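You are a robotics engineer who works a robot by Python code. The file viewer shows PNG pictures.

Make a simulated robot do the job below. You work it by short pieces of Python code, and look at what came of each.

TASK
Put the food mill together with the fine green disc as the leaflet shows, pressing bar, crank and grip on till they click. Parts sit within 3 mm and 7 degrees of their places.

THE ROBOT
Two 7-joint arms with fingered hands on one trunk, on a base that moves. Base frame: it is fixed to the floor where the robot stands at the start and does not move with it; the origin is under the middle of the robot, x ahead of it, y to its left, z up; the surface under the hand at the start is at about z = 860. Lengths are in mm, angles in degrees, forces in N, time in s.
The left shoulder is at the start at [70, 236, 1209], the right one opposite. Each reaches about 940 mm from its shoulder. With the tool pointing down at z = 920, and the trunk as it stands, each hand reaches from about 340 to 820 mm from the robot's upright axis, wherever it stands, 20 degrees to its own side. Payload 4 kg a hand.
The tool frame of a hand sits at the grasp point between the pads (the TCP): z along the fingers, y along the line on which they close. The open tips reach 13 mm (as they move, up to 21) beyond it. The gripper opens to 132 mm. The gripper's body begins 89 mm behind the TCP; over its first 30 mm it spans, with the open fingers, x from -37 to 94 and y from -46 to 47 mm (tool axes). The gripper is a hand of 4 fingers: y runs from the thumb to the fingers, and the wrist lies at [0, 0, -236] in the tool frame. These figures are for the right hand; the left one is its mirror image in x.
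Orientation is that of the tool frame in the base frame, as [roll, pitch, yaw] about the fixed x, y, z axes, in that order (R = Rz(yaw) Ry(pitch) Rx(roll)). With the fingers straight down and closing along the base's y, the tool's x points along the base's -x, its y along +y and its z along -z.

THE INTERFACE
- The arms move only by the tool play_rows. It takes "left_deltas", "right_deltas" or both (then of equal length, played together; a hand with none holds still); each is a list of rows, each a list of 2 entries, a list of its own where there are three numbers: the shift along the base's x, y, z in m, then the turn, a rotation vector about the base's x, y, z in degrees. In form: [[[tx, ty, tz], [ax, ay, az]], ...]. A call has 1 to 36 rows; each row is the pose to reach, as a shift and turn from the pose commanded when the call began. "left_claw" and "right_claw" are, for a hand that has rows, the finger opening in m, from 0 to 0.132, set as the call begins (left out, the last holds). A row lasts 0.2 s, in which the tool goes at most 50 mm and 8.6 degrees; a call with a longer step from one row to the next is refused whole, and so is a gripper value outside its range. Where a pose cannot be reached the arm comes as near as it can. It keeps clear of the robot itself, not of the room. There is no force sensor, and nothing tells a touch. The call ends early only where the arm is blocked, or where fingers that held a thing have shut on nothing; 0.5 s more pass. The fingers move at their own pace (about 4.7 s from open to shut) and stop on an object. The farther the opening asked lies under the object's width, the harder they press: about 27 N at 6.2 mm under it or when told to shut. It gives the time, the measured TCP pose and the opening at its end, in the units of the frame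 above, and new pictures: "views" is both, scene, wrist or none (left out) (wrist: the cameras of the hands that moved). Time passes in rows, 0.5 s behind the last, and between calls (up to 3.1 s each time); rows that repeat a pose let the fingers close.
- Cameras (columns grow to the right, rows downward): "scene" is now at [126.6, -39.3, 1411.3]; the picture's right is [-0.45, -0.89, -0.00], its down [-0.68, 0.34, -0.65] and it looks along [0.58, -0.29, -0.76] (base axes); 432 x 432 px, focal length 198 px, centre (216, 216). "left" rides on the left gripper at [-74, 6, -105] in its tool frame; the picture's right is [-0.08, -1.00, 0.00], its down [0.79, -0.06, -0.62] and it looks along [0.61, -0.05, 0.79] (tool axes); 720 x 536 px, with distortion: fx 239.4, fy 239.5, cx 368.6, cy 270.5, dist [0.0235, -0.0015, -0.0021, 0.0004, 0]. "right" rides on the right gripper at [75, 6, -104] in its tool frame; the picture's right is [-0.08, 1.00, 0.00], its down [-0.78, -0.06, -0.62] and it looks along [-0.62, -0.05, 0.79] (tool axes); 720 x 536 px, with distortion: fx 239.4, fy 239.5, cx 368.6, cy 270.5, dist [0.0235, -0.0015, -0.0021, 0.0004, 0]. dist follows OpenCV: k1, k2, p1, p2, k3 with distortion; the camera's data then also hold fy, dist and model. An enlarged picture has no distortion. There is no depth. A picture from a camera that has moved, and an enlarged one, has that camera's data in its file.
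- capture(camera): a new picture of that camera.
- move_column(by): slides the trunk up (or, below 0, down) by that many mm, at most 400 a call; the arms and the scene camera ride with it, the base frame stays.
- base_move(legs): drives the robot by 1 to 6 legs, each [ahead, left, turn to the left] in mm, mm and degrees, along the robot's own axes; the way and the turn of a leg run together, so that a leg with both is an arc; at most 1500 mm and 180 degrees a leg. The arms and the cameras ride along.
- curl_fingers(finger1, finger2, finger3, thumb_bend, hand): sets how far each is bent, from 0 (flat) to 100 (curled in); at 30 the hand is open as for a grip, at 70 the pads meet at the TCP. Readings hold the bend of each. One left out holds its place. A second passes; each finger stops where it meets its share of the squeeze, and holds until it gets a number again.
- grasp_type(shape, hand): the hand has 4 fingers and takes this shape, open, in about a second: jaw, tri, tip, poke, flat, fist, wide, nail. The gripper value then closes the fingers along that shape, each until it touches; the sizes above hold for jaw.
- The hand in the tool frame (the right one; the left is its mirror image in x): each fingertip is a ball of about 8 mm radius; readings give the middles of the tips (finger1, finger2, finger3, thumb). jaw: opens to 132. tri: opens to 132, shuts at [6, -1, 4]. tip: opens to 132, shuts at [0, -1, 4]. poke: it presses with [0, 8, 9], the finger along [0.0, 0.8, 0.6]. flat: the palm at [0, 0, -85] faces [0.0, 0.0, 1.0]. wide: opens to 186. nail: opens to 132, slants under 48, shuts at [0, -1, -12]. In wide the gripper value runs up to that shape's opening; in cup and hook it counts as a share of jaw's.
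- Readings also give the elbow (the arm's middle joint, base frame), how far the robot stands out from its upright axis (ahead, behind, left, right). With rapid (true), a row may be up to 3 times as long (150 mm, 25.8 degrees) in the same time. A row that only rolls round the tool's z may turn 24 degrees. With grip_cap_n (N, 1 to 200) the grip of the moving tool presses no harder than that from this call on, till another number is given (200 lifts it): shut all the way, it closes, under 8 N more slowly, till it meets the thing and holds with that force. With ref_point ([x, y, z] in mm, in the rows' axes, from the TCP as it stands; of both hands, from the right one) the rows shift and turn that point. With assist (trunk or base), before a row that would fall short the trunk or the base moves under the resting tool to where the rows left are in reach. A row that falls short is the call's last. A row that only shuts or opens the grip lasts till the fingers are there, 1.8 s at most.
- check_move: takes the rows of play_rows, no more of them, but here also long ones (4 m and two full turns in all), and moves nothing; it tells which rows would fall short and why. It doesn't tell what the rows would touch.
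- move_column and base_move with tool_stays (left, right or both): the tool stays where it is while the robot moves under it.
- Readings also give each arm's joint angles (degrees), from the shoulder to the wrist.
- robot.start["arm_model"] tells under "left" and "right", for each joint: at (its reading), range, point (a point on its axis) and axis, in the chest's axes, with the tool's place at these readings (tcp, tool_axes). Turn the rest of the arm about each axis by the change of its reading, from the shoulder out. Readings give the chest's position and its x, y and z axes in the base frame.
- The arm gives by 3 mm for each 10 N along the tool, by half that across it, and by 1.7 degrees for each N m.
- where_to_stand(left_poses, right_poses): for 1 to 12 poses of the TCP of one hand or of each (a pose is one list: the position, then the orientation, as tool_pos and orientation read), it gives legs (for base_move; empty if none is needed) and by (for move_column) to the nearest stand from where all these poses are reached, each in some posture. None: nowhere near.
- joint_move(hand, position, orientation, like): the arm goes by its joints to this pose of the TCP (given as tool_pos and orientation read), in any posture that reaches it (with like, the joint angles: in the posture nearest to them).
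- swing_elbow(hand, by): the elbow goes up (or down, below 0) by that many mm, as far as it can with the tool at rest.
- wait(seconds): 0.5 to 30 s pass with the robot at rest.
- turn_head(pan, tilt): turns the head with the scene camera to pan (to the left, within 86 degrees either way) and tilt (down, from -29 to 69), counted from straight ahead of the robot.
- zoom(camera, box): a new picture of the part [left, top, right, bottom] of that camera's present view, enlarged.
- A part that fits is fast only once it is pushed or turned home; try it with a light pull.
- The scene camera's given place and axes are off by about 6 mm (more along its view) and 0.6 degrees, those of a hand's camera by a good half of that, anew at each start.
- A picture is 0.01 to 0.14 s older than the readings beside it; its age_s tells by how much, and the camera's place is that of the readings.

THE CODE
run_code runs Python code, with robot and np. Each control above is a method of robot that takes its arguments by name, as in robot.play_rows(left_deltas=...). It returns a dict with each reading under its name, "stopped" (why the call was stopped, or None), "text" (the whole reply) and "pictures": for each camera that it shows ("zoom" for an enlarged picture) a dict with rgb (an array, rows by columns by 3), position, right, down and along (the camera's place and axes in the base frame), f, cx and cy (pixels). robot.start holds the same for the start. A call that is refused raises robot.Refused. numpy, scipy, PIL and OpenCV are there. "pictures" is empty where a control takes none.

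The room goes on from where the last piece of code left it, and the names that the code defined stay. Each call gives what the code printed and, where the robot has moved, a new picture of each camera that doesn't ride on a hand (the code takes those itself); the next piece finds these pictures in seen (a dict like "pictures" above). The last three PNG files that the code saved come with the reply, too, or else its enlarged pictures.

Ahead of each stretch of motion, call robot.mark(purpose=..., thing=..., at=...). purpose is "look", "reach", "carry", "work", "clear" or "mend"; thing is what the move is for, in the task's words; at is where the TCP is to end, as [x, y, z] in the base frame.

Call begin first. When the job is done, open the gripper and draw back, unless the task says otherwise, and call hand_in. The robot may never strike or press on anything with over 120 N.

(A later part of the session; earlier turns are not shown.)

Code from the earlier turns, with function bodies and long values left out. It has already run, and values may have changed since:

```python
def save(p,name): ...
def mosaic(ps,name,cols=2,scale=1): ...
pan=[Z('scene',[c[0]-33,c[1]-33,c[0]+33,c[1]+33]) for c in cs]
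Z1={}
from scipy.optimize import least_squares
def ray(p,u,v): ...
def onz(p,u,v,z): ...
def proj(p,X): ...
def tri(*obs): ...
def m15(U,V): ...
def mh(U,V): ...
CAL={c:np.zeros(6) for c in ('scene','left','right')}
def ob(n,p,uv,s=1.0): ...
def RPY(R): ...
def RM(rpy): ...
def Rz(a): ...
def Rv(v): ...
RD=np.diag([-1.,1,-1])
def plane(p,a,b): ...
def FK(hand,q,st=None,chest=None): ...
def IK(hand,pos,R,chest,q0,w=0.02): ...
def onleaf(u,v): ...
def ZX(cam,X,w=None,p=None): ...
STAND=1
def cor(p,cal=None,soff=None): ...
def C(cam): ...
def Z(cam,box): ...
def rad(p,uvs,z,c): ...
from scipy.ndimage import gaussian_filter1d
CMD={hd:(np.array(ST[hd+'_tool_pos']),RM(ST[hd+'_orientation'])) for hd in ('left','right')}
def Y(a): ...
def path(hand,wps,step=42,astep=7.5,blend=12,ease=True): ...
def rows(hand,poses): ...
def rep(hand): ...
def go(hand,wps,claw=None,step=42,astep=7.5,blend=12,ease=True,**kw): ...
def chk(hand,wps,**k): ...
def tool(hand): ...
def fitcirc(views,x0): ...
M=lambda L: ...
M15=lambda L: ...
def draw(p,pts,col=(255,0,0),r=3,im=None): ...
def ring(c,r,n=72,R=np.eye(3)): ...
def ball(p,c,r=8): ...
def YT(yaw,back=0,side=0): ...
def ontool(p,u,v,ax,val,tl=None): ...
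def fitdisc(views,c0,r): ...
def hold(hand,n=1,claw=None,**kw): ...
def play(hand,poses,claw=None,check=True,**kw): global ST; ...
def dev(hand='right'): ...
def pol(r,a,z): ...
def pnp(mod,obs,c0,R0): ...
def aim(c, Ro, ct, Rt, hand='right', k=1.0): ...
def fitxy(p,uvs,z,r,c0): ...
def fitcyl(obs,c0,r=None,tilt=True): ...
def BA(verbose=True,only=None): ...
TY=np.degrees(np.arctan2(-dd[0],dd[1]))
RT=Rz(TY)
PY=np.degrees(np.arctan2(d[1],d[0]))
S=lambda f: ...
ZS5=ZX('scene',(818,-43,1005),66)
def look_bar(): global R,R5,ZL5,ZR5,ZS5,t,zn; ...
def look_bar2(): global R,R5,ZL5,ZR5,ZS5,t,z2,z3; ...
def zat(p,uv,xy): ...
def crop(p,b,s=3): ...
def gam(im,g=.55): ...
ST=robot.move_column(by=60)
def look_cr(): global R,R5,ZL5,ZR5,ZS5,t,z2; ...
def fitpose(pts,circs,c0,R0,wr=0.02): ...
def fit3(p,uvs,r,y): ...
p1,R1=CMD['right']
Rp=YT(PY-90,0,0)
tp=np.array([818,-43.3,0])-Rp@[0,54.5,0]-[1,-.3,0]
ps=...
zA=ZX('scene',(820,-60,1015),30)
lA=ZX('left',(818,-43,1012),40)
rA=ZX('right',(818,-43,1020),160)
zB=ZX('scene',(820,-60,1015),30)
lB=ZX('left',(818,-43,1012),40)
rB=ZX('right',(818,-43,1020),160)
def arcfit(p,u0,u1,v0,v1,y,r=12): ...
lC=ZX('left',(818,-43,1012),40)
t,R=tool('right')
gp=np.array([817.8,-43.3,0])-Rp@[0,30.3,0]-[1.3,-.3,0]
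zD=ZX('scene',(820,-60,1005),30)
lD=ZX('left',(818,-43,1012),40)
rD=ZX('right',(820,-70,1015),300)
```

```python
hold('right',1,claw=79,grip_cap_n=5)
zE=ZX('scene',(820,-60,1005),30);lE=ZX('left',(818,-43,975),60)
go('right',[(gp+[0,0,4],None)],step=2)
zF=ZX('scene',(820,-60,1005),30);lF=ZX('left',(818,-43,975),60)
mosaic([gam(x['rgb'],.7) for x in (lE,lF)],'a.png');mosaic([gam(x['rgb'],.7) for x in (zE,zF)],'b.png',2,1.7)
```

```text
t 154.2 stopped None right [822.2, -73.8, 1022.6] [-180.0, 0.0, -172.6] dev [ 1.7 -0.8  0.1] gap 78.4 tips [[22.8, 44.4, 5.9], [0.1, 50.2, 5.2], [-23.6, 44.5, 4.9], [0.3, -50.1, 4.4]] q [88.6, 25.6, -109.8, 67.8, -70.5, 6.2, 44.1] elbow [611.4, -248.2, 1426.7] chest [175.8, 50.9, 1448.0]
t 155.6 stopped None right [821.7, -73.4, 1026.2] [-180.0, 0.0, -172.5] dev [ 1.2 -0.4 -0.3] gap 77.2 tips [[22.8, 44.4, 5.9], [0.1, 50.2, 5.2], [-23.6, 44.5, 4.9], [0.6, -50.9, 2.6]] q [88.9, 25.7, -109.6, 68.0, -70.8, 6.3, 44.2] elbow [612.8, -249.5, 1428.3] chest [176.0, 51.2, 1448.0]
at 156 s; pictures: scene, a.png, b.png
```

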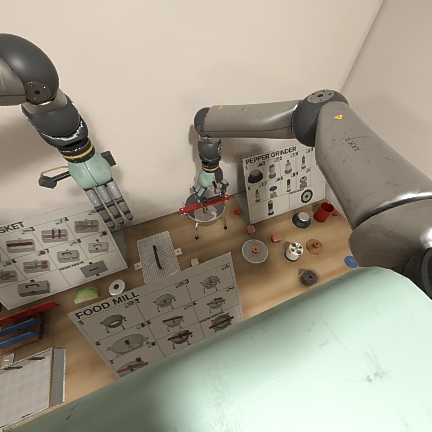

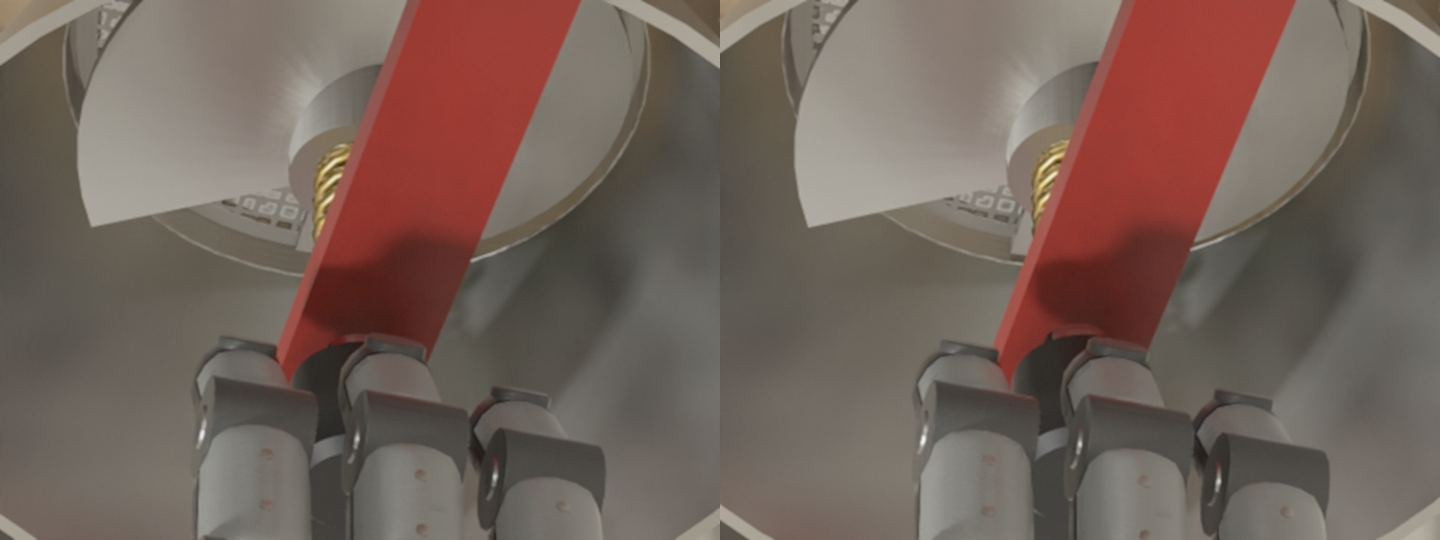

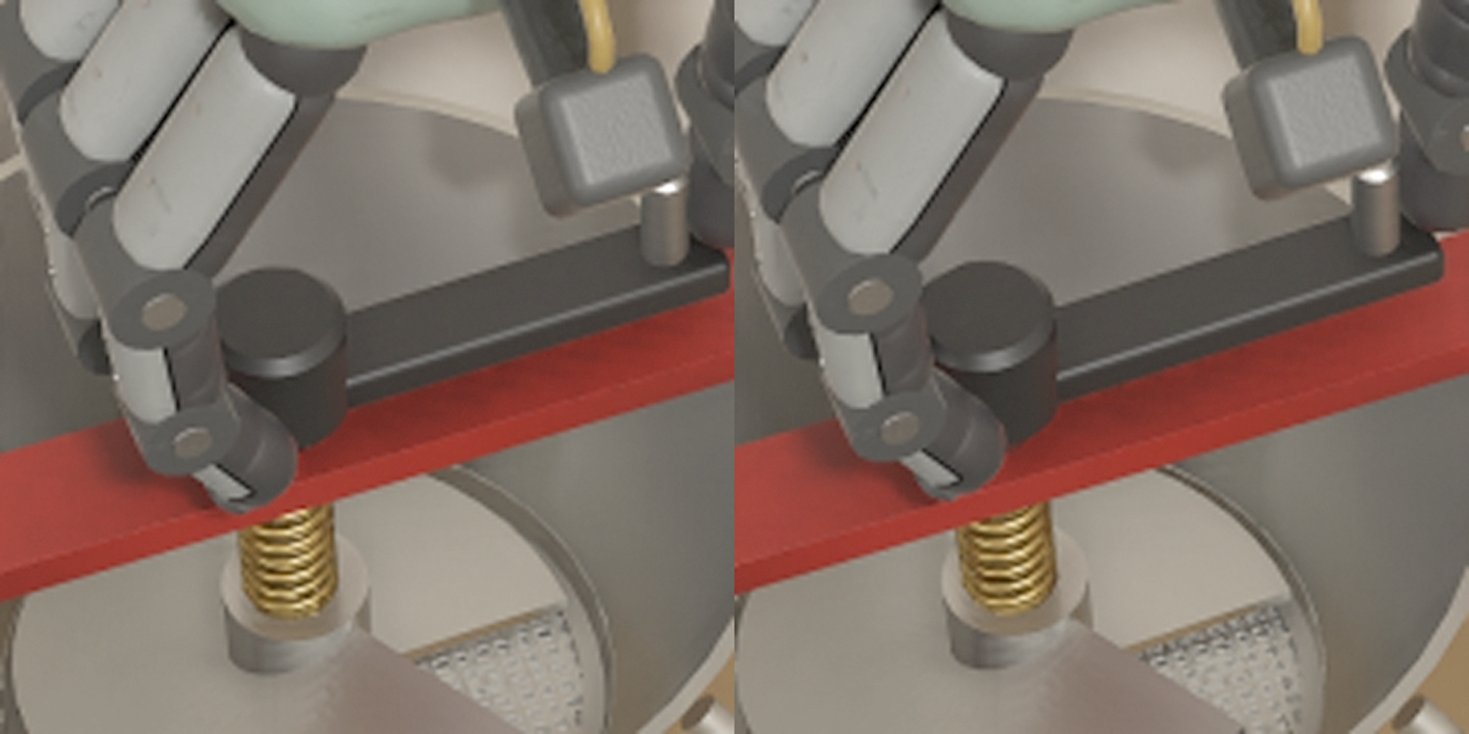

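```python
park=RT@[705,-240,1168]
robot.mark(purpose='clear',thing='crank',at=park.tolist())
ps=[(gp+[0,0,1],Rp),(gp+[0,0,1],Rp)]+path('right',[(gp+[0,0,45],None),(park,Y(78))],blend=10)
play('right',ps,claw=110,grip_cap_n=200)
zG=ZX('scene',(818,-43,990),66);lG=ZX('left',(818,-60,1000),90)
robot.mark(purpose='reach',thing='grip',at=[757,912,900])
old=np.array(ST['robot x, y, heading'])
def moved(r,old):
    global ST,STAND
    new=np.array(r['robot x, y, heading']);D=Rz(new[2]-old[2])
    for hd in CMD: CMD[hd]=(D@(CMD[hd][0]-np.r_[old[:2],0])+np.r_[new[:2],0],D@CMD[hd][1])
    ST=r;STAND+=1;print(r['stopped'],new,r['stands out'])
moved(robot.base_move(legs=[[0,410,0]]),old)
ST=robot.turn_head(pan=10,tilt=52);rep('left');rep('right')
z1=ZX('scene',(757,912,885),72);z2=ZX('scene',(757,912,885),24)
mosaic([zG,lG,z1,z2],'a.png')
```

```text
t 159.1 stopped None right [733.3, -142.8, 1168.4] [179.9, 0.2, -101.9] dev [ 2.3 -0.3  0.4] gap 110.3 tips [[22.5, 63.0, 4.7], [0.6, 64.2, 5.6], [-23.3, 63.3, 4.6], [0.2, -65.4, 2.9]] q [114.9, 44.3, -119.3, 103.6, -74.7, 14.3, -13.3] elbow [549.4, -357.5, 1545.1] chest [176.2, 49.7, 1448.8]
None [110.9 457.7   8.1] [641.0, 288.0, 391.0, 545.0]
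t 163.2 stopped None left [646.2, 631.4, 1225.3] [-180.0, 0.0, -72.1] dev [-0.3  3.3  0.3] gap 131.7 tips [[-22.7, 73.4, 5.3], [0.4, 74.2, 4.9], [22.8, 74.1, 5.4], [0.5, -76.4, 3.7]] q [120.8, 18.3, -119.3, 94.6, -68.9, 27.3, -6.3] elbow [429.8, 826.5, 1607.6] chest [117.5, 456.7, 1447.7]
t 163.2 stopped None right [674.2, 264.2, 1168.5] [179.8, 0.1, -102.0] dev [2.7 0.6 0.5] gap 110.3 tips [[22.5, 63.0, 4.7], [0.6, 64.2, 5.6], [-23.3, 63.3, 4.6], [0.2, -65.4, 2.9]] q [114.8, 44.4, -119.3, 103.6, -74.7, 14.2, -13.2] elbow [492.6, 46.6, 1549.4] chest [117.5, 456.7, 1447.7]
at 163 s; pictures: scene, a.png
```

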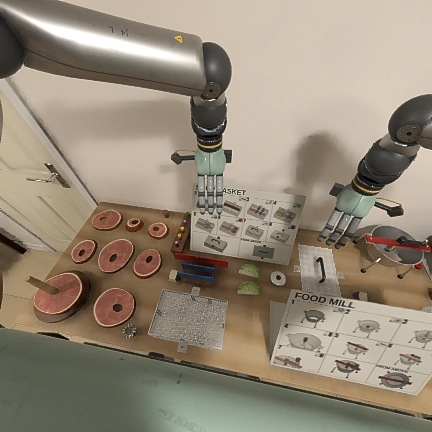

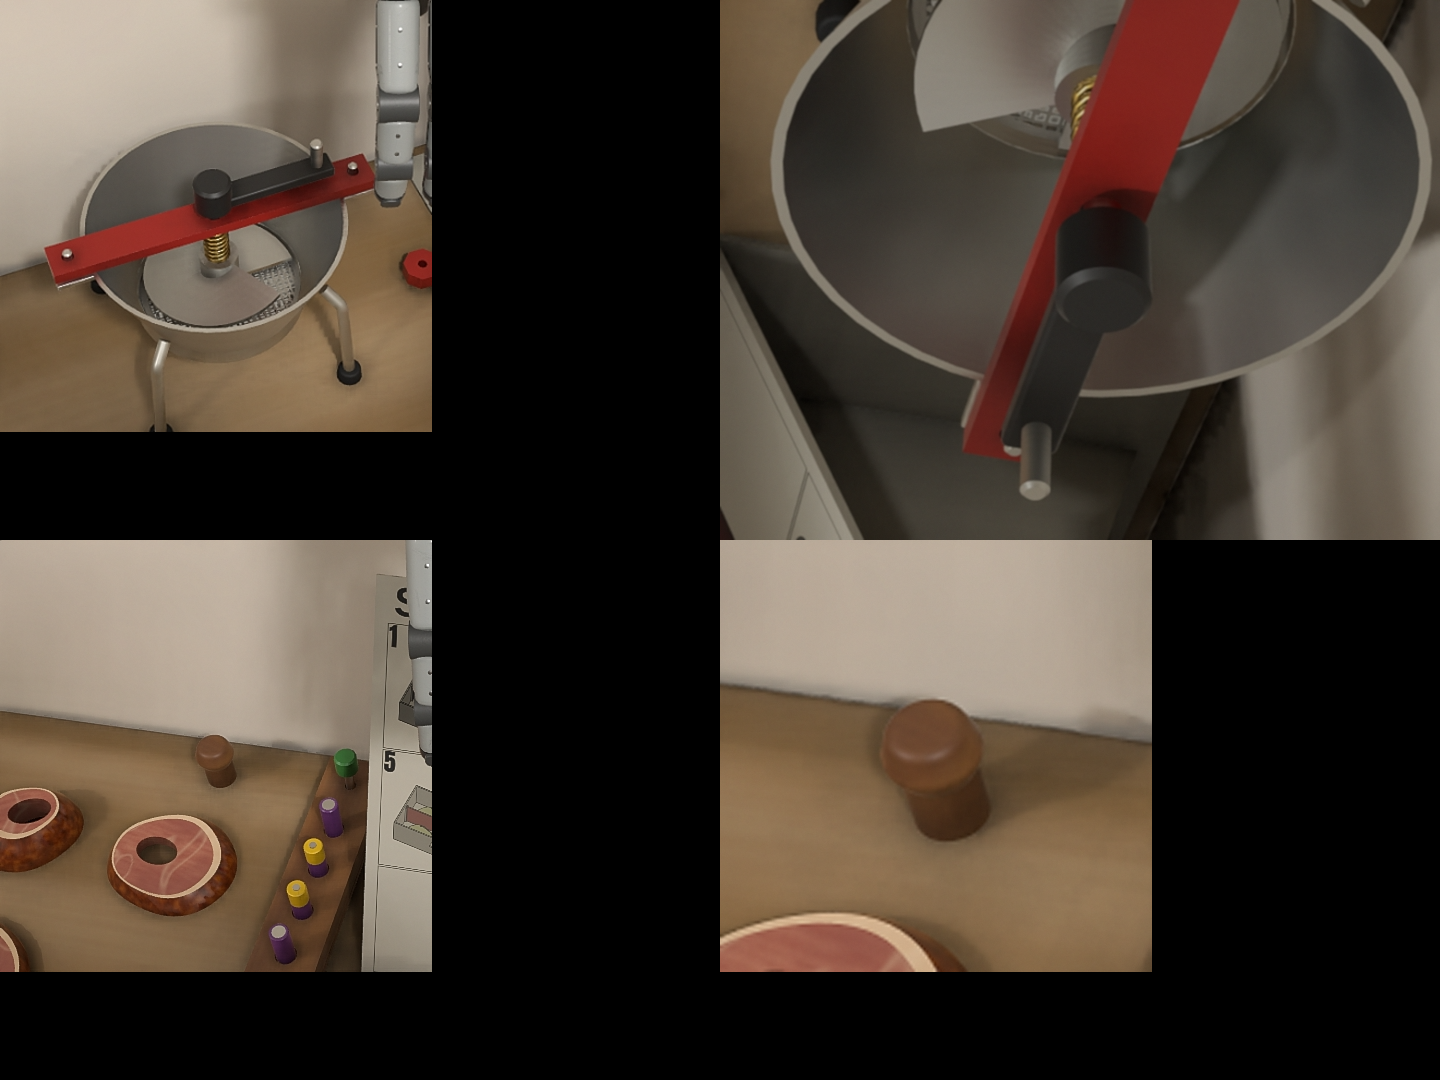

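```python
gb=onz(cor(z2),234,270,862.5);print('base',gb,gb@RT,'r',rad(z2,[(270,267),(232,300),(197,275)],862.5,gb))
print('top',tri((cor(z2),209,188),(cor(Z1['grip']),(743-561.6)/1.3,122/1.3)),zat(z2,(209,188),gb))
for z in (888,892,896): print(z,fitxy(z2,[(162,212),(263,207),(212,251),(178,240),(248,238)],z,14.5,gb[:2]))
print('back edge',[onz(cor(z2),*uv,862.5)@RT for uv in ((0,144),(431,204))])
print('green knob',onz(cor(z1),346,758-540,915)@RT,'leaf edge',onz(cor(z1),376,575-540,1125.8)@RT,'ham',onz(cor(z1),180,815-540,878)@RT)
CP,e=tri((cor(zG),317,143),(cor(lG),*mh(1035,491)));print('crank pin',CP,e,'hub',tri((cor(zG),212.5,184),(cor(lG),*mh(1104,301))))
im=crop(Z1['grip'],[105,70,190,155],6)
mosaic([im,crop(pan[6],[320,145,380,200],8)],'a.png')
```

```text
base [756.1 911.7 862.5] [872.5 801.1 862.5] r [11.2 11.9 11.5]
top (array([758.2, 912.6, 900.4]), array([0.2, 0.2])) 902.6649326899692
888 (array([757.5, 913.6]), np.float64(1.6379537147515428))
892 (array([754.9, 911.4]), np.float64(1.5412648552090467))
896 (array([752.3, 909.1]), np.float64(1.444874381009578))
back edge [array([909.4, 893. , 862.5]), array([908.8, 747.7, 862.5])]
green knob [868.8 687.1 915. ] leaf edge [ 856.9  638.  1125.8] ham [817.8 815.  878. ]
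crank pin [ 826.6 -113.  1031.6] [0.5 0.5] hub (array([ 817.5,  -43.8, 1023.2]), array([0.1, 0.1]))
at 163 s; pictures: a.png
```

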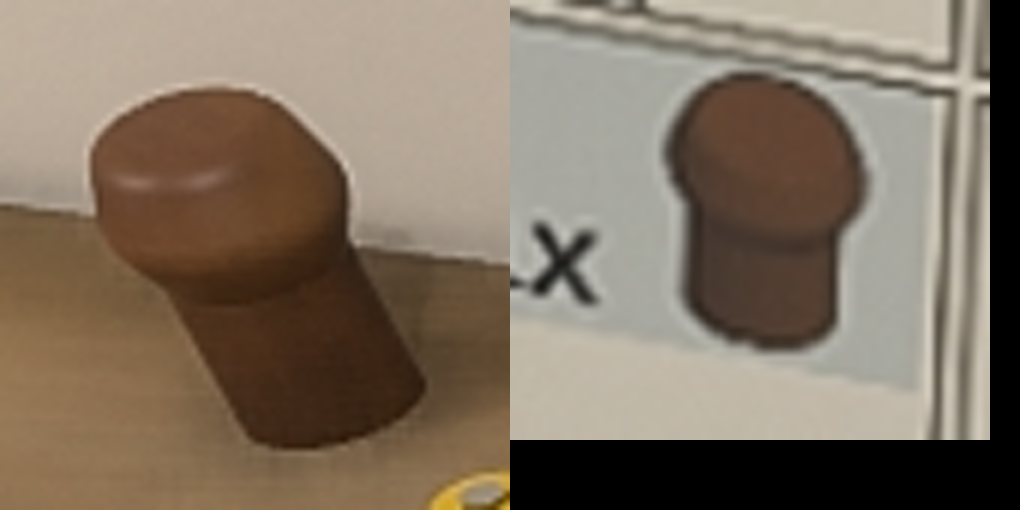

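```python
GB=np.array([756.3,911.8,862.5])
def YL(yaw,back=0,side=0): return Rz(yaw)@Rv([0,-back,0])@Rv([-side,0,0])@Rz(180)@RD
Rl=YL(TY,15,3);print(Rl.round(2))
pc=np.array([0,-.8,4.3]);tl=GB+[0,0,18]-Rl@pc
robot.mark(purpose='reach',thing='grip',at=tl.tolist())
pre=tl+[0,0,40]+RT@[-6,0,0]-[0,2,0]
go('left',[(RT@[765,760,1135],YL(TY-25,7,2)),(pre+RT@[-12,0,40],Rl),(pre,Rl)],claw=44,blend=14)
L5=C('left');t,R=tool('left')
ZL5=ZX('left',GB+[0,0,25],240,L5);z1=ZX('scene',GB+[0,0,60],60)
mosaic([L5,ZL5,z1],'a.png')
```

```text
[[ 1.   0.1  0.3]
 [ 0.1 -1.  -0. ]
 [ 0.3  0.1 -1. ]]
t 167.4 stopped None left [747.6, 910.8, 925.1] [177.2, -14.8, 7.7] dev [-1.7  2.5  0.4] gap 43.3 tips [[-23.6, 29.1, 4.8], [-0.2, 28.7, 4.5], [23.8, 28.1, 5.4], [-0.4, -32.5, 2.6]] q [80.9, 33.1, -123.6, 53.8, -38.4, 10.1, 30.5] elbow [420.3, 909.7, 1385.2] chest [119.0, 458.6, 1449.2]
at 167 s; pictures: scene, a.png
```

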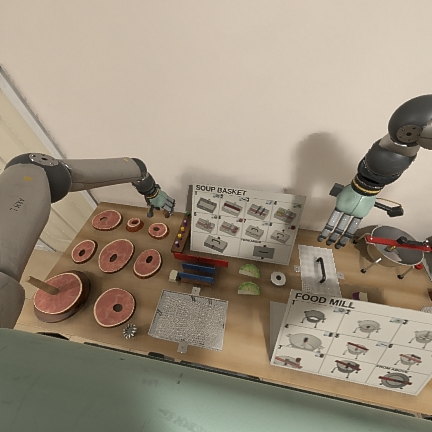

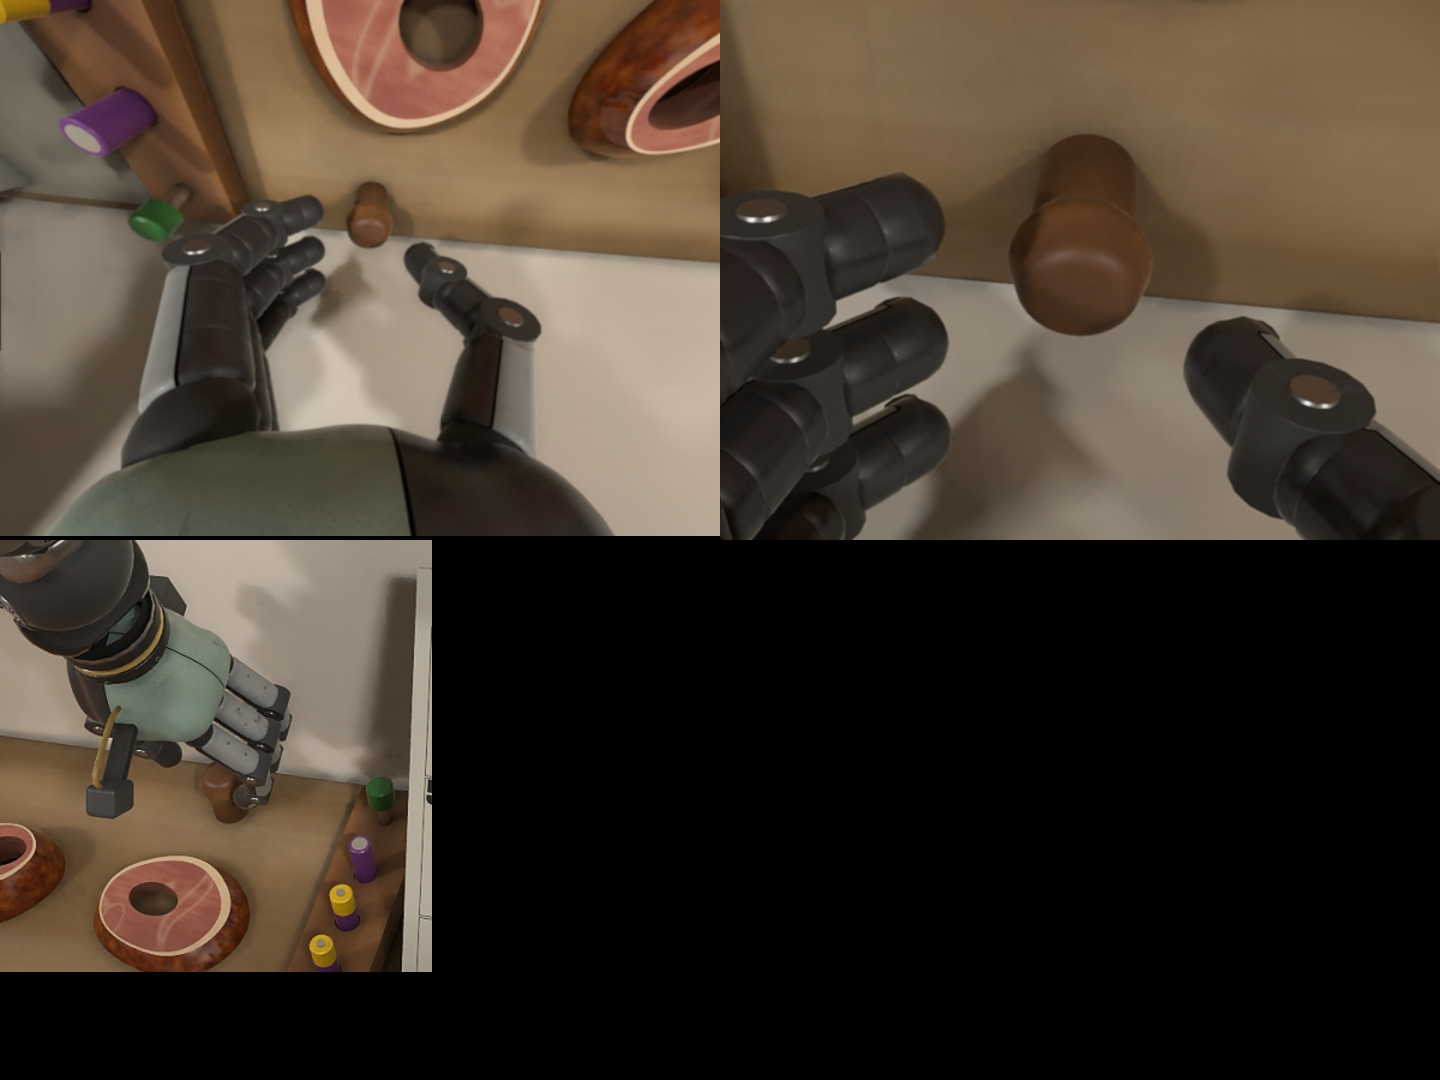

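```python
g1=fitxy(ZL5,M([(1087,134),(1052,148),(1122,150),(1039,178),(1135,180)]),862.5,11,GB[:2]);print(g1)
print('head',fitxy(ZL5,M([(1009,260),(1152,265),(1082,196),(1035,213),(1130,216)]),891,14,GB[:2]))
tips=np.array(ST['left_fingertips'])@R.T+t
mosaic([draw(ZL5,np.vstack([ball(ZL5,c) for c in tips]),r=1),draw(z1,np.vstack([ball(z1,c) for c in tips]),r=0)],'a.png');ZLg0=ZL5
```

```text
(array([749.9, 910.7]), np.float64(0.5761870653993704))
head (array([748.9, 910.8]), np.float64(1.974830560034082))
at 167 s; pictures: a.png
```

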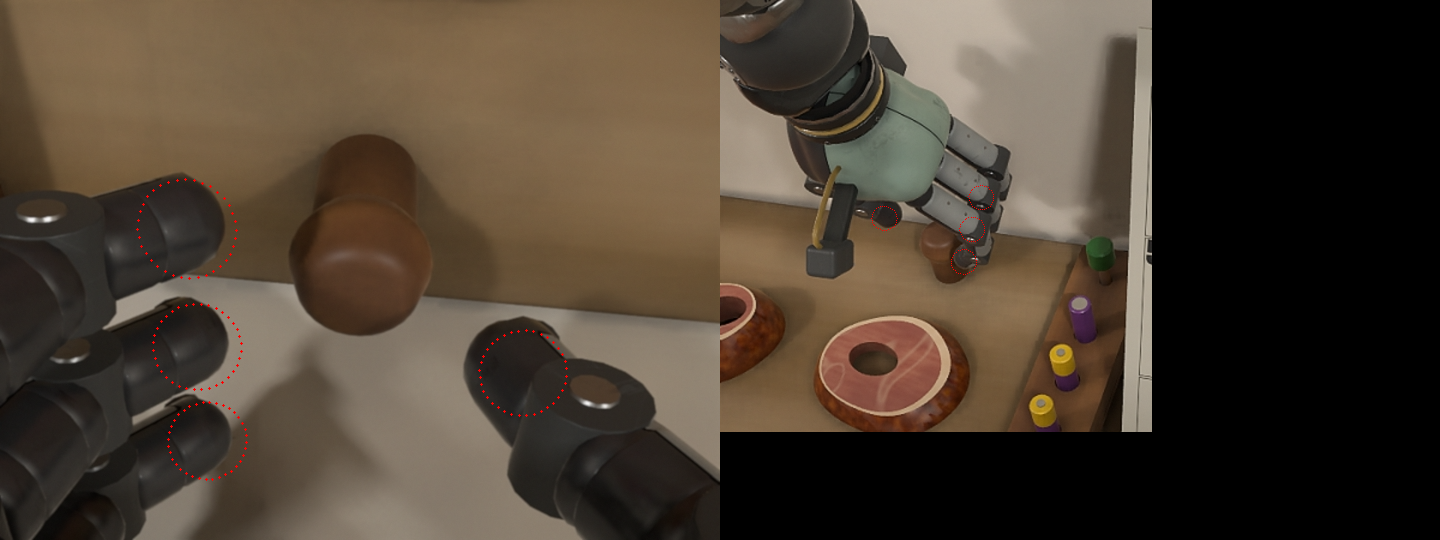

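```python
sil=[[(224,228),(212,195),(210,259),(190,268)],[(228,342),(216,312),(214,371),(190,381)],[(230,436),(219,410),(216,465),(190,476)],[(464,370),(475,337),(473,405),(490,428)]]
def f(x):
    cal=dict(CAL);cal['left']=CAL['left']+np.r_[x[:3],0,0,0];q=cor(ZL5,cal);res=[]
    for c,uvs,r in zip(tips,sil,(7.7,7.7,7.7,8.7)):
        for uv in uvs:
            o,d=ray(q,*uv);res.append(np.linalg.norm(np.cross(c-o,d))-r)
    return np.r_[res,x*.05]
s=least_squares(f,np.zeros(3));print(s.x,s.fun)
cal=dict(CAL);cal['left']=CAL['left']+np.r_[s.x,0,0,0]
print('top',tri((cor(ZL5,cal),360,287),(cor(z2),209,188)),tri((cor(ZL5),360,287),(cor(z2),209,188)))
print('cam in tool',R.T@(ZL5['position']-t))
keep=CAL['left'].copy();CAL['left']=cal['left']
print(fitxy(ZL5,M([(1087,134),(1052,148),(1122,150),(1039,178),(1135,180)]),862.5,11,GB[:2]),onz(cor(ZL5),360,287,902.5))
print('back edge',onz(cor(ZL5),719,322,862.5)@RT,onz(cor(ZL5),200,277,862.5)@RT)
```

```text
[ 2.6  0.4 -0.2] [ 0.8  0.8  0.3 -0.5  0.4  0.8 -0.3 -0.8 -0.6 -0.1 -0.7  0.1 -0.4  0.3  0.6  2.7  0.1  0.  -0. ]
top (array([762. , 916.4, 890.6]), array([2.5, 2.5])) (array([758.4, 913.4, 895.2]), array([2.9, 2.9]))
cam in tool [ -74.7    6.9 -104.3]
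(array([749.6, 913.2]), np.float64(0.599042093418527)) [747.6 913.7 902.5]
back edge [903.1 905.9 862.5] [904.4 759.3 862.5]
at 167 s; pictures: none, as the robot has not moved
```

```python
z3=ZX('scene',GB+[0,0,35],26)
im=draw(z3,np.vstack([ball(z3,c) for c in tips]),r=0)
im=draw(z3,ring([749.6,913.2,862.5],11,40),(0,255,0),0,im);im=draw(z3,ring(GB,11,40),(0,128,255),0,im)
mosaic([gam(im,.7)],'a.png',1,2.5)
print(z2['position'],z2['along'].round(4).tolist(),z3['position'],z3['along'].round(4).tolist())
```

```text
[ 243.3  488.5 1647.3] [0.5811, 0.1899, -0.7914] [ 243.5  490.  1647.8] [0.581, 0.1892, -0.7916]
at 167 s; pictures: a.png
```

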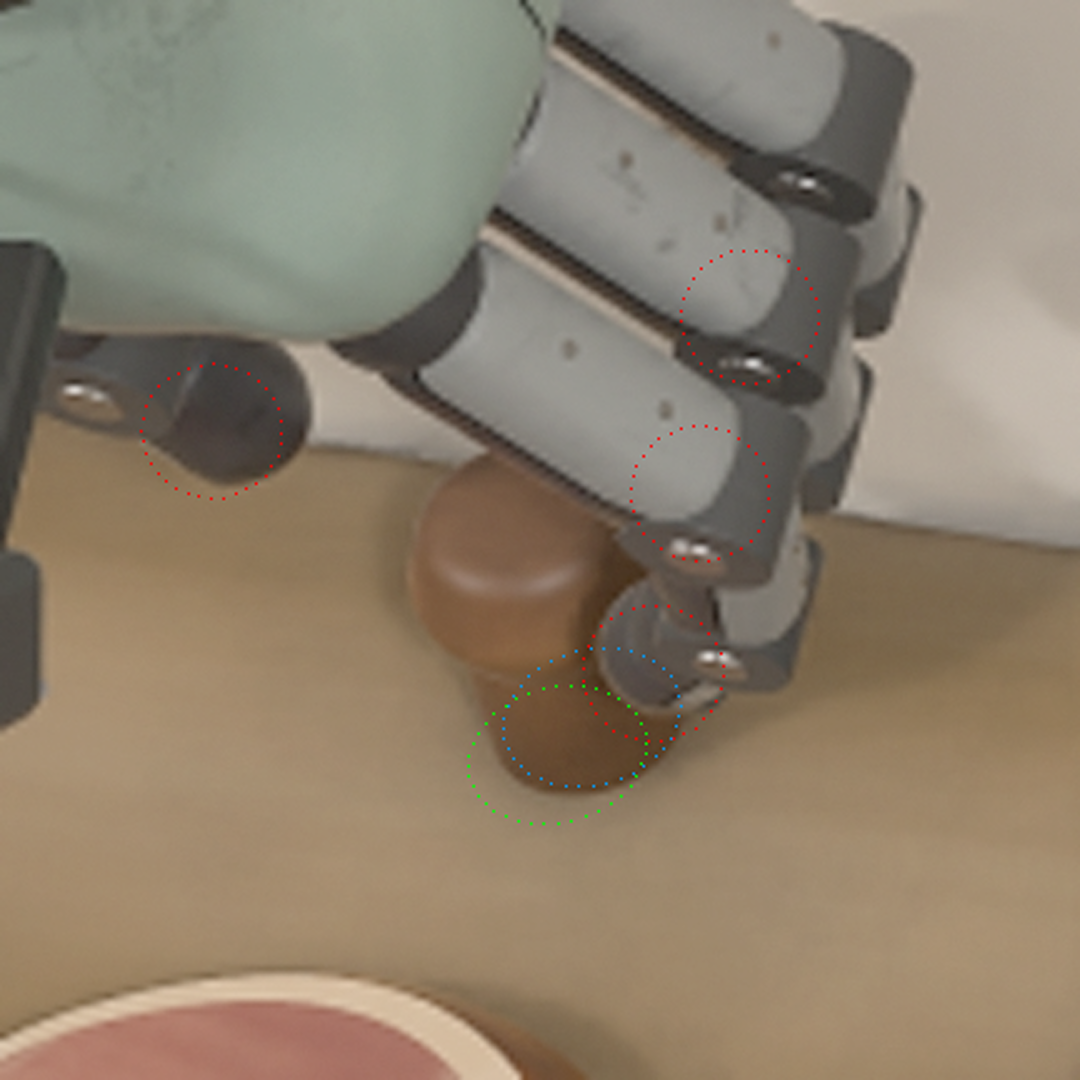

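```python
GB=np.array([750.0,913.0,862.5]);tl=GB+[0,0,18]-Rl@pc
go('left',[(tl-dev('left')*[.8,.8,1]+[0,0,20],None),(tl-dev('left')*[.8,.8,1],None)],step=12,blend=2)
L5=C('left');t,R=tool('left')
ZL5=ZX('left',GB+[0,0,22],240,L5);z3=ZX('scene',GB+[0,0,25],26)
tips=np.array(ST['left_fingertips'])@R.T+t;print(tips)
mosaic([draw(ZL5,np.vstack([ball(ZL5,c) for c in tips]+[ring(GB,11,36)]),r=1),gam(z3['rgb'],.7)],'a.png')
```

```text
t 168.9 stopped None left [749.8, 912.6, 883.8] [177.2, -14.8, 7.7] dev [-0.5  2.3 -0.5] gap 43.3 tips [[-23.6, 29.1, 4.8], [-0.2, 28.7, 4.5], [23.8, 28.1, 5.4], [-0.4, -32.5, 2.6]] q [74.8, 28.6, -123.6, 43.8, -35.1, 13.2, 29.0] elbow [425.1, 884.4, 1350.5] chest [118.9, 458.6, 1449.1]
[[732.  880.6 874.5]
 [754.3 884.1 880.8]
 [777.4 887.7 886. ]
 [746.1 944.7 879.7]]
at 169 s; pictures: scene, a.png
```

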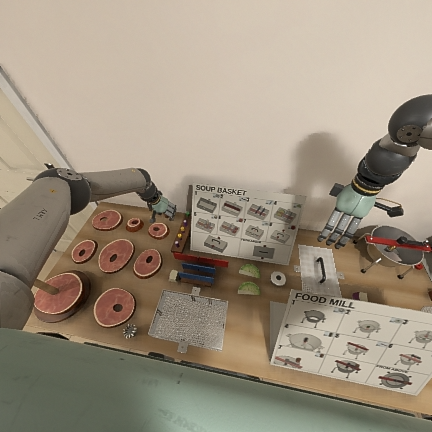

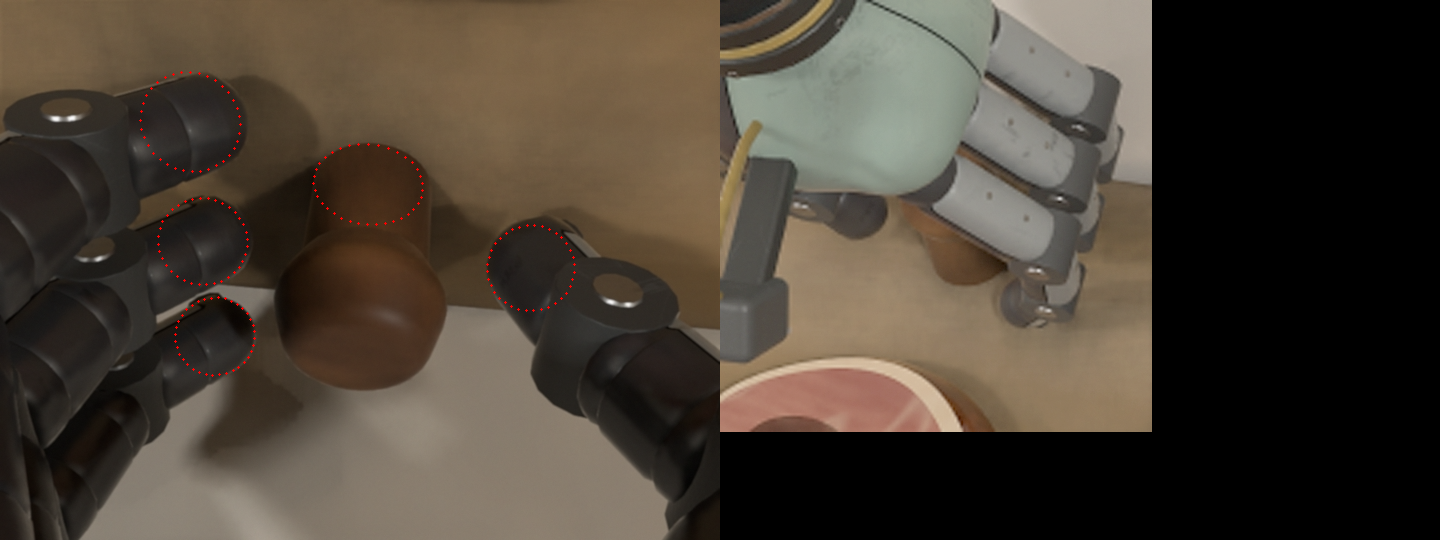

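```python
ZLg1=ZL5;TLg1=tool('left')
hold('left',1,claw=16,grip_cap_n=7.5)
za=ZX('left',GB+[0,0,22],240)
robot.mark(purpose='carry',thing='grip',at=[827,-113,1033])
p1=CMD['left'][0]
go('left',[(p1+[0,0,12],None),(p1+RT@[-12,0,40],None)],step=11,blend=3)
L5=C('left');t,R=tool('left')
ZL5=ZX('left',t+[0,0,.7],240,L5)
mosaic([za,ZL5],'a.png')
```

```text
t 170.4 stopped None left [749.7, 912.7, 883.9] [177.2, -14.8, 7.7] dev [-0.6  2.4 -0.4] gap 19.3 tips [[-23.2, 15.0, 4.9], [0.5, 18.3, 5.8], [22.6, 14.9, 5.1], [-0.6, -19.1, 3.1]] q [74.8, 28.7, -123.6, 43.9, -35.2, 13.1, 29.0] elbow [425.1, 884.4, 1350.5] chest [119.0, 458.6, 1449.1]
t 172.1 stopped None left [740.1, 910.5, 926.4] [177.2, -14.8, 7.7] dev [1.6 1.9 2.1] gap 16.1 tips [[-23.6, 11.9, 3.6], [0.5, 18.3, 5.8], [22.6, 11.6, 5.1], [0.1, -17.5, 2.7]] q [80.7, 35.2, -122.1, 56.8, -39.0, 7.9, 29.8] elbow [414.0, 920.9, 1384.1] chest [118.9, 458.7, 1449.1]
at 172 s; pictures: scene, a.png
```

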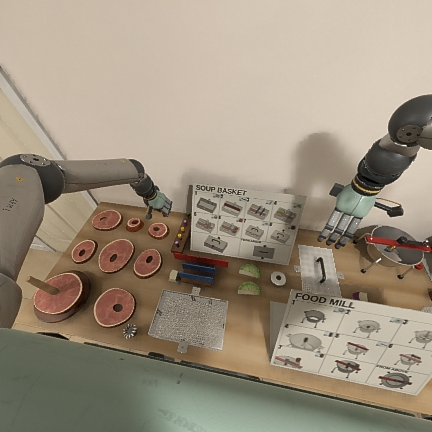

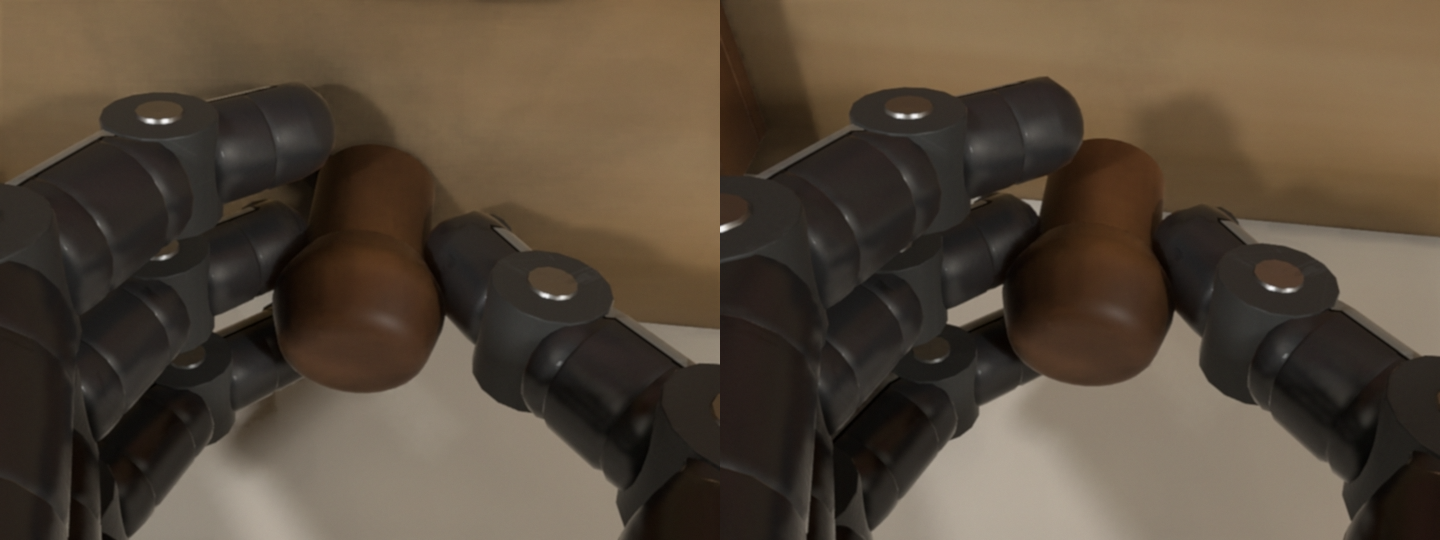

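```python
chest=(np.array(ST['chest position'])+Rz(8.1)@[0,-600,0],np.array(ST['chest axes']).T)
for z in (1033,1080):
    q,e=IK('left',np.array([827,-113,z*1.]),Rl,chest,np.array([90,10,-115,70,-55,0,70.]));pts=FK('left',q,chest=chest)[2];print(q,e,pts[3]@RT,pts[4]@RT)
assert e<.5
go('left',[(RT@[790,760,1040],None),(RT@[740,570,1100],None)],step=34,blend=14)
old=np.array(ST['robot x, y, heading'])
moved(robot.base_move(legs=[[0,-600,0]]),old);rep('left');rep('right')
L5=C('left');R5=C('right');t,R=tool('left')
zl=ZX('left',t+[0,0,.7],240,L5);zr=ZX('right',(822,-80,1020),120,R5);zs=ZX('scene',(820,-60,1010),60);zl2=ZX('left',(822,-80,1020),140,L5)
mosaic([zl,zr,zs,zl2],'a.png')
```

```text
[  90.7   -4.9 -115.7   64.5  -59.2   -2.    71.5] 0.003869528007078705 [ 592.9   20.8 1439.2] [ 725.2 -206.4 1337.4]
[  95.5   -3.5 -113.1   68.1  -62.8    0.1   73.1] 0.0033274578084514328 [ 593.5   28.4 1469.2] [ 722.6 -207.3 1383.8]
t 175.7 stopped None left [656.8, 666.5, 1099.3] [177.2, -14.8, 7.6] dev [ 0.7  1.7 -0.7] gap 15.3 tips [[-22.1, 14.5, 6.5], [0.5, 18.3, 5.8], [23.1, 15.3, 5.5], [0.4, -20.3, 3.3]] q [101.0, 31.5, -112.9, 105.5, -63.9, -8.9, 71.9] elbow [433.0, 898.4, 1497.1] chest [117.9, 458.3, 1448.3]
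None [ 199.1 -139.6    7.9] [608.0, 288.0, 470.0, 539.0]
t 179.4 stopped None left [740.2, 71.8, 1099.5] [177.2, -14.8, 7.7] dev [-4.9  6.5 -0.5] gap 15.4 tips [[-22.1, 14.5, 6.5], [0.5, 18.3, 5.8], [23.1, 15.3, 5.5], [0.4, -20.3, 3.3]] q [101.0, 31.6, -113.0, 105.5, -63.8, -9.0, 71.8] elbow [516.7, 301.6, 1495.9] chest [202.2, -136.5, 1448.0]
t 179.4 stopped None right [758.4, -329.6, 1169.7] [179.9, 0.0, -102.0] dev [-0.7  6.3  1.7] gap 110.3 tips [[22.5, 63.0, 4.7], [0.6, 64.2, 5.6], [-23.3, 63.3, 4.6], [0.2, -65.4, 2.9]] q [114.8, 44.4, -119.3, 103.6, -74.7, 14.3, -13.2] elbow [574.8, -549.2, 1549.6] chest [202.2, -136.5, 1448.0]
at 179 s; pictures: scene, a.png
```

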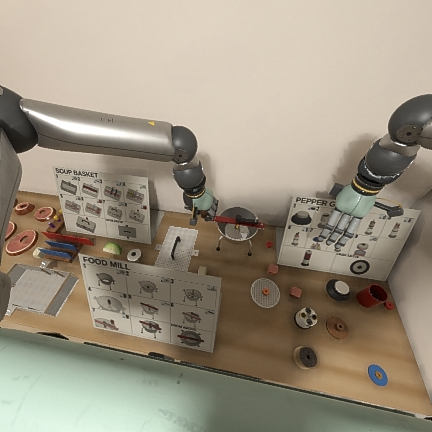

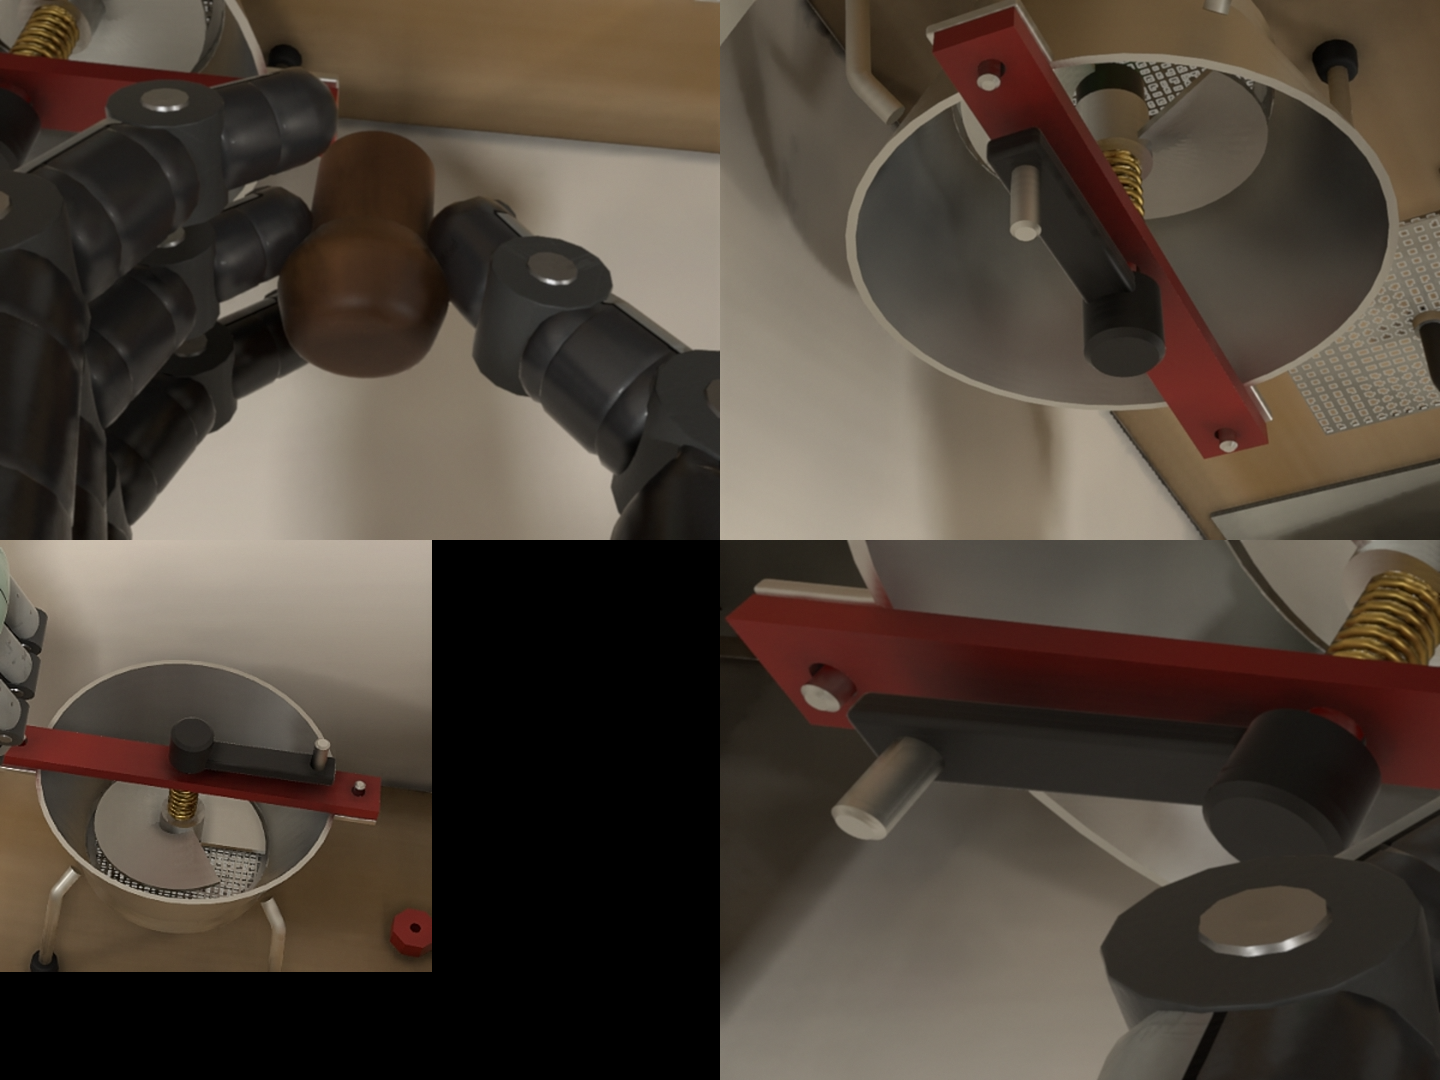

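```python
CMD['left']=(tool('left')[0]-[0,1.8,0],CMD['left'][1]);CMD['right']=(tool('right')[0]-[1.5,0,0],CMD['right'][1])
CP,e=tri((cor(zr),*mh(1025,233)),(cor(zs),322.5,745-540),(cor(zl2),*mh(857,824)));print('pin',CP,e)
print('pinR',tri((cor(zr),*mh(988,83)),(cor(zs),360,785-540),(cor(zl2),*mh(820,697))),'hub',tri((cor(zr),*mh(1125,354)),(cor(zs),191.5,734-540)))
cl=onz(cor(zl2),*mh(857,824),1029.3);print(cl)
# pose of the grip in the hand
def gripfit(p,bot,sil,head,c0,extra=[]):
    def f(x):
        Rg=Rv([x[3],x[4],0]);c=x[:3];ax=Rg[:,2];res=[]
        for pp,kind,uvs,h,r,w in [(p,'c',bot,0,GR,1),(p,'s',sil,0,GR,1)]+head+extra:
            q=cor(pp)
            for uv in uvs:
                o,d=ray(q,*uv)
                if kind=='s':
                    n=np.cross(d,ax);n/=np.linalg.norm(n);res.append((abs((o-c)@n)-r)*w)
                elif kind=='b':
                    res.append((np.linalg.norm(np.cross(c+h*ax-o,d))-r)*w)
                else:
                    cc=c+h*ax;X=o+d*((cc-o)@ax)/(d@ax);e=X-cc;ee=np.linalg.norm(e);nn=np.cross(d,np.cross(ax,e/ee));nn/=np.linalg.norm(nn);res.append((ee-r)*abs(nn@e/ee)*w)
        return np.r_[res,x[3:]*.03,(x[2]-c0[2])*.3]
    s=least_squares(f,np.r_[c0,0,0]);return s.x,s.fun
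GR=11.6
g0=np.r_[fitxy(ZLg1,[(372,143),(335,156),(410,157),(316,185),(429,185)],862.5,GR,GB[:2])[0],862.5];print(g0)
def sd(p,uv,c,ax=np.array([0,0,1.])):
    o,d=ray(cor(p),*uv);n=np.cross(d,ax);n/=np.linalg.norm(n);return (o-c)@n
print('stem',sd(ZLg1,(309,228),g0),sd(ZLg1,(430,232),g0),'head',sd(ZLg1,(275,303),g0),sd(ZLg1,(447,308),g0),'top',rad(ZLg1,[(360,390)],902,g0))
x,e=gripfit(zl,[(378,131),(342,143),(415,144)],[(314,210),(434,215),(434,178)],[(zl,'b',[(278,290),(450,295)],29,15,1)],t+[0,0,-21.4]);print(x,e,R.T@(x[:3]-t))
```

```text
pin [ 827.4 -113.  1030.1] [1.5 0.2 1.6]
pinR (array([ 830.3, -138.4,  998.8]), array([1.2, 0.9, 2.1])) hub (array([ 819. ,  -43. , 1023.3]), array([0.1, 0.1]))
[ 825.8 -113.  1029.3]
[750.6 914.2 862.5]
stem 11.357025415911018 -11.754626952223836 head 14.880871452080795 -15.204219090688587 top [12.2]
[ 740.    73.6 1077.3    1.8   -6.5] [ 0.2 -0.3  0.2 -0.3 -0.  -0.3  0.1 -0.1  0.1 -0.2 -0.2] [-5.6 -2.9 21.3]
at 179 s; pictures: none, as the robot has not moved
```

```python
x,e=gripfit(zl,[(378,131),(342,143),(415,144)],[(314,210),(434,215),(434,178)],[(zl,'b',[(278,290),(450,295)],29,15,1),(zl,'c',[(365,377)],39.5,12.2,1)],t+[0,0,-21.4]);print(x,e,R.T@(x[:3]-t))
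p_,R_=aim(x[:3],Rv([x[3],x[4],0]),[826.6,-113,1038],np.eye(3),hand='left');print(p_,RPY(R_))
go('left',[(p_+[-12,22,22],R_),(p_,R_)],step=30,blend=8)
def look_g():
    global L5,R5,t,R,zl,zr,zs
    L5=C('left');R5=C('right');t,R=tool('left')
    zl=ZX('left',t+[0,0,-10],240,L5);zr=ZX('right',(827,-113,1040),50,R5);zs=ZX('scene',(827,-113,1040),24)
    mosaic([gam(a['rgb'],.7) for a in (zl,zr,zs)],'a.png')
look_g()
```

```text
[ 739.6   73.5 1077.5    1.3   -4.2] [ 0.3 -0.4  0.2 -0.3 -0.  -0.3  0.1 -0.1  0.   0.  -0.1 -0.2] [-6.  -2.8 21.1]
[ 828.8 -116.  1060. ] [176.2 -10.7   7.7]
t 182.3 stopped None left [828.8, -116.5, 1059.3] [176.4, -10.6, 7.9] dev [ 0.  -0.5 -0.7] gap 15.4 tips [[-22.1, 14.5, 6.5], [0.5, 18.3, 5.8], [23.1, 15.3, 5.5], [0.4, -20.3, 3.3]] q [92.4, -4.0, -111.5, 62.3, -64.2, 3.3, 68.3] elbow [583.0, 102.4, 1448.1] chest [203.5, -139.6, 1445.5]
at 182 s; pictures: scene, a.png
```

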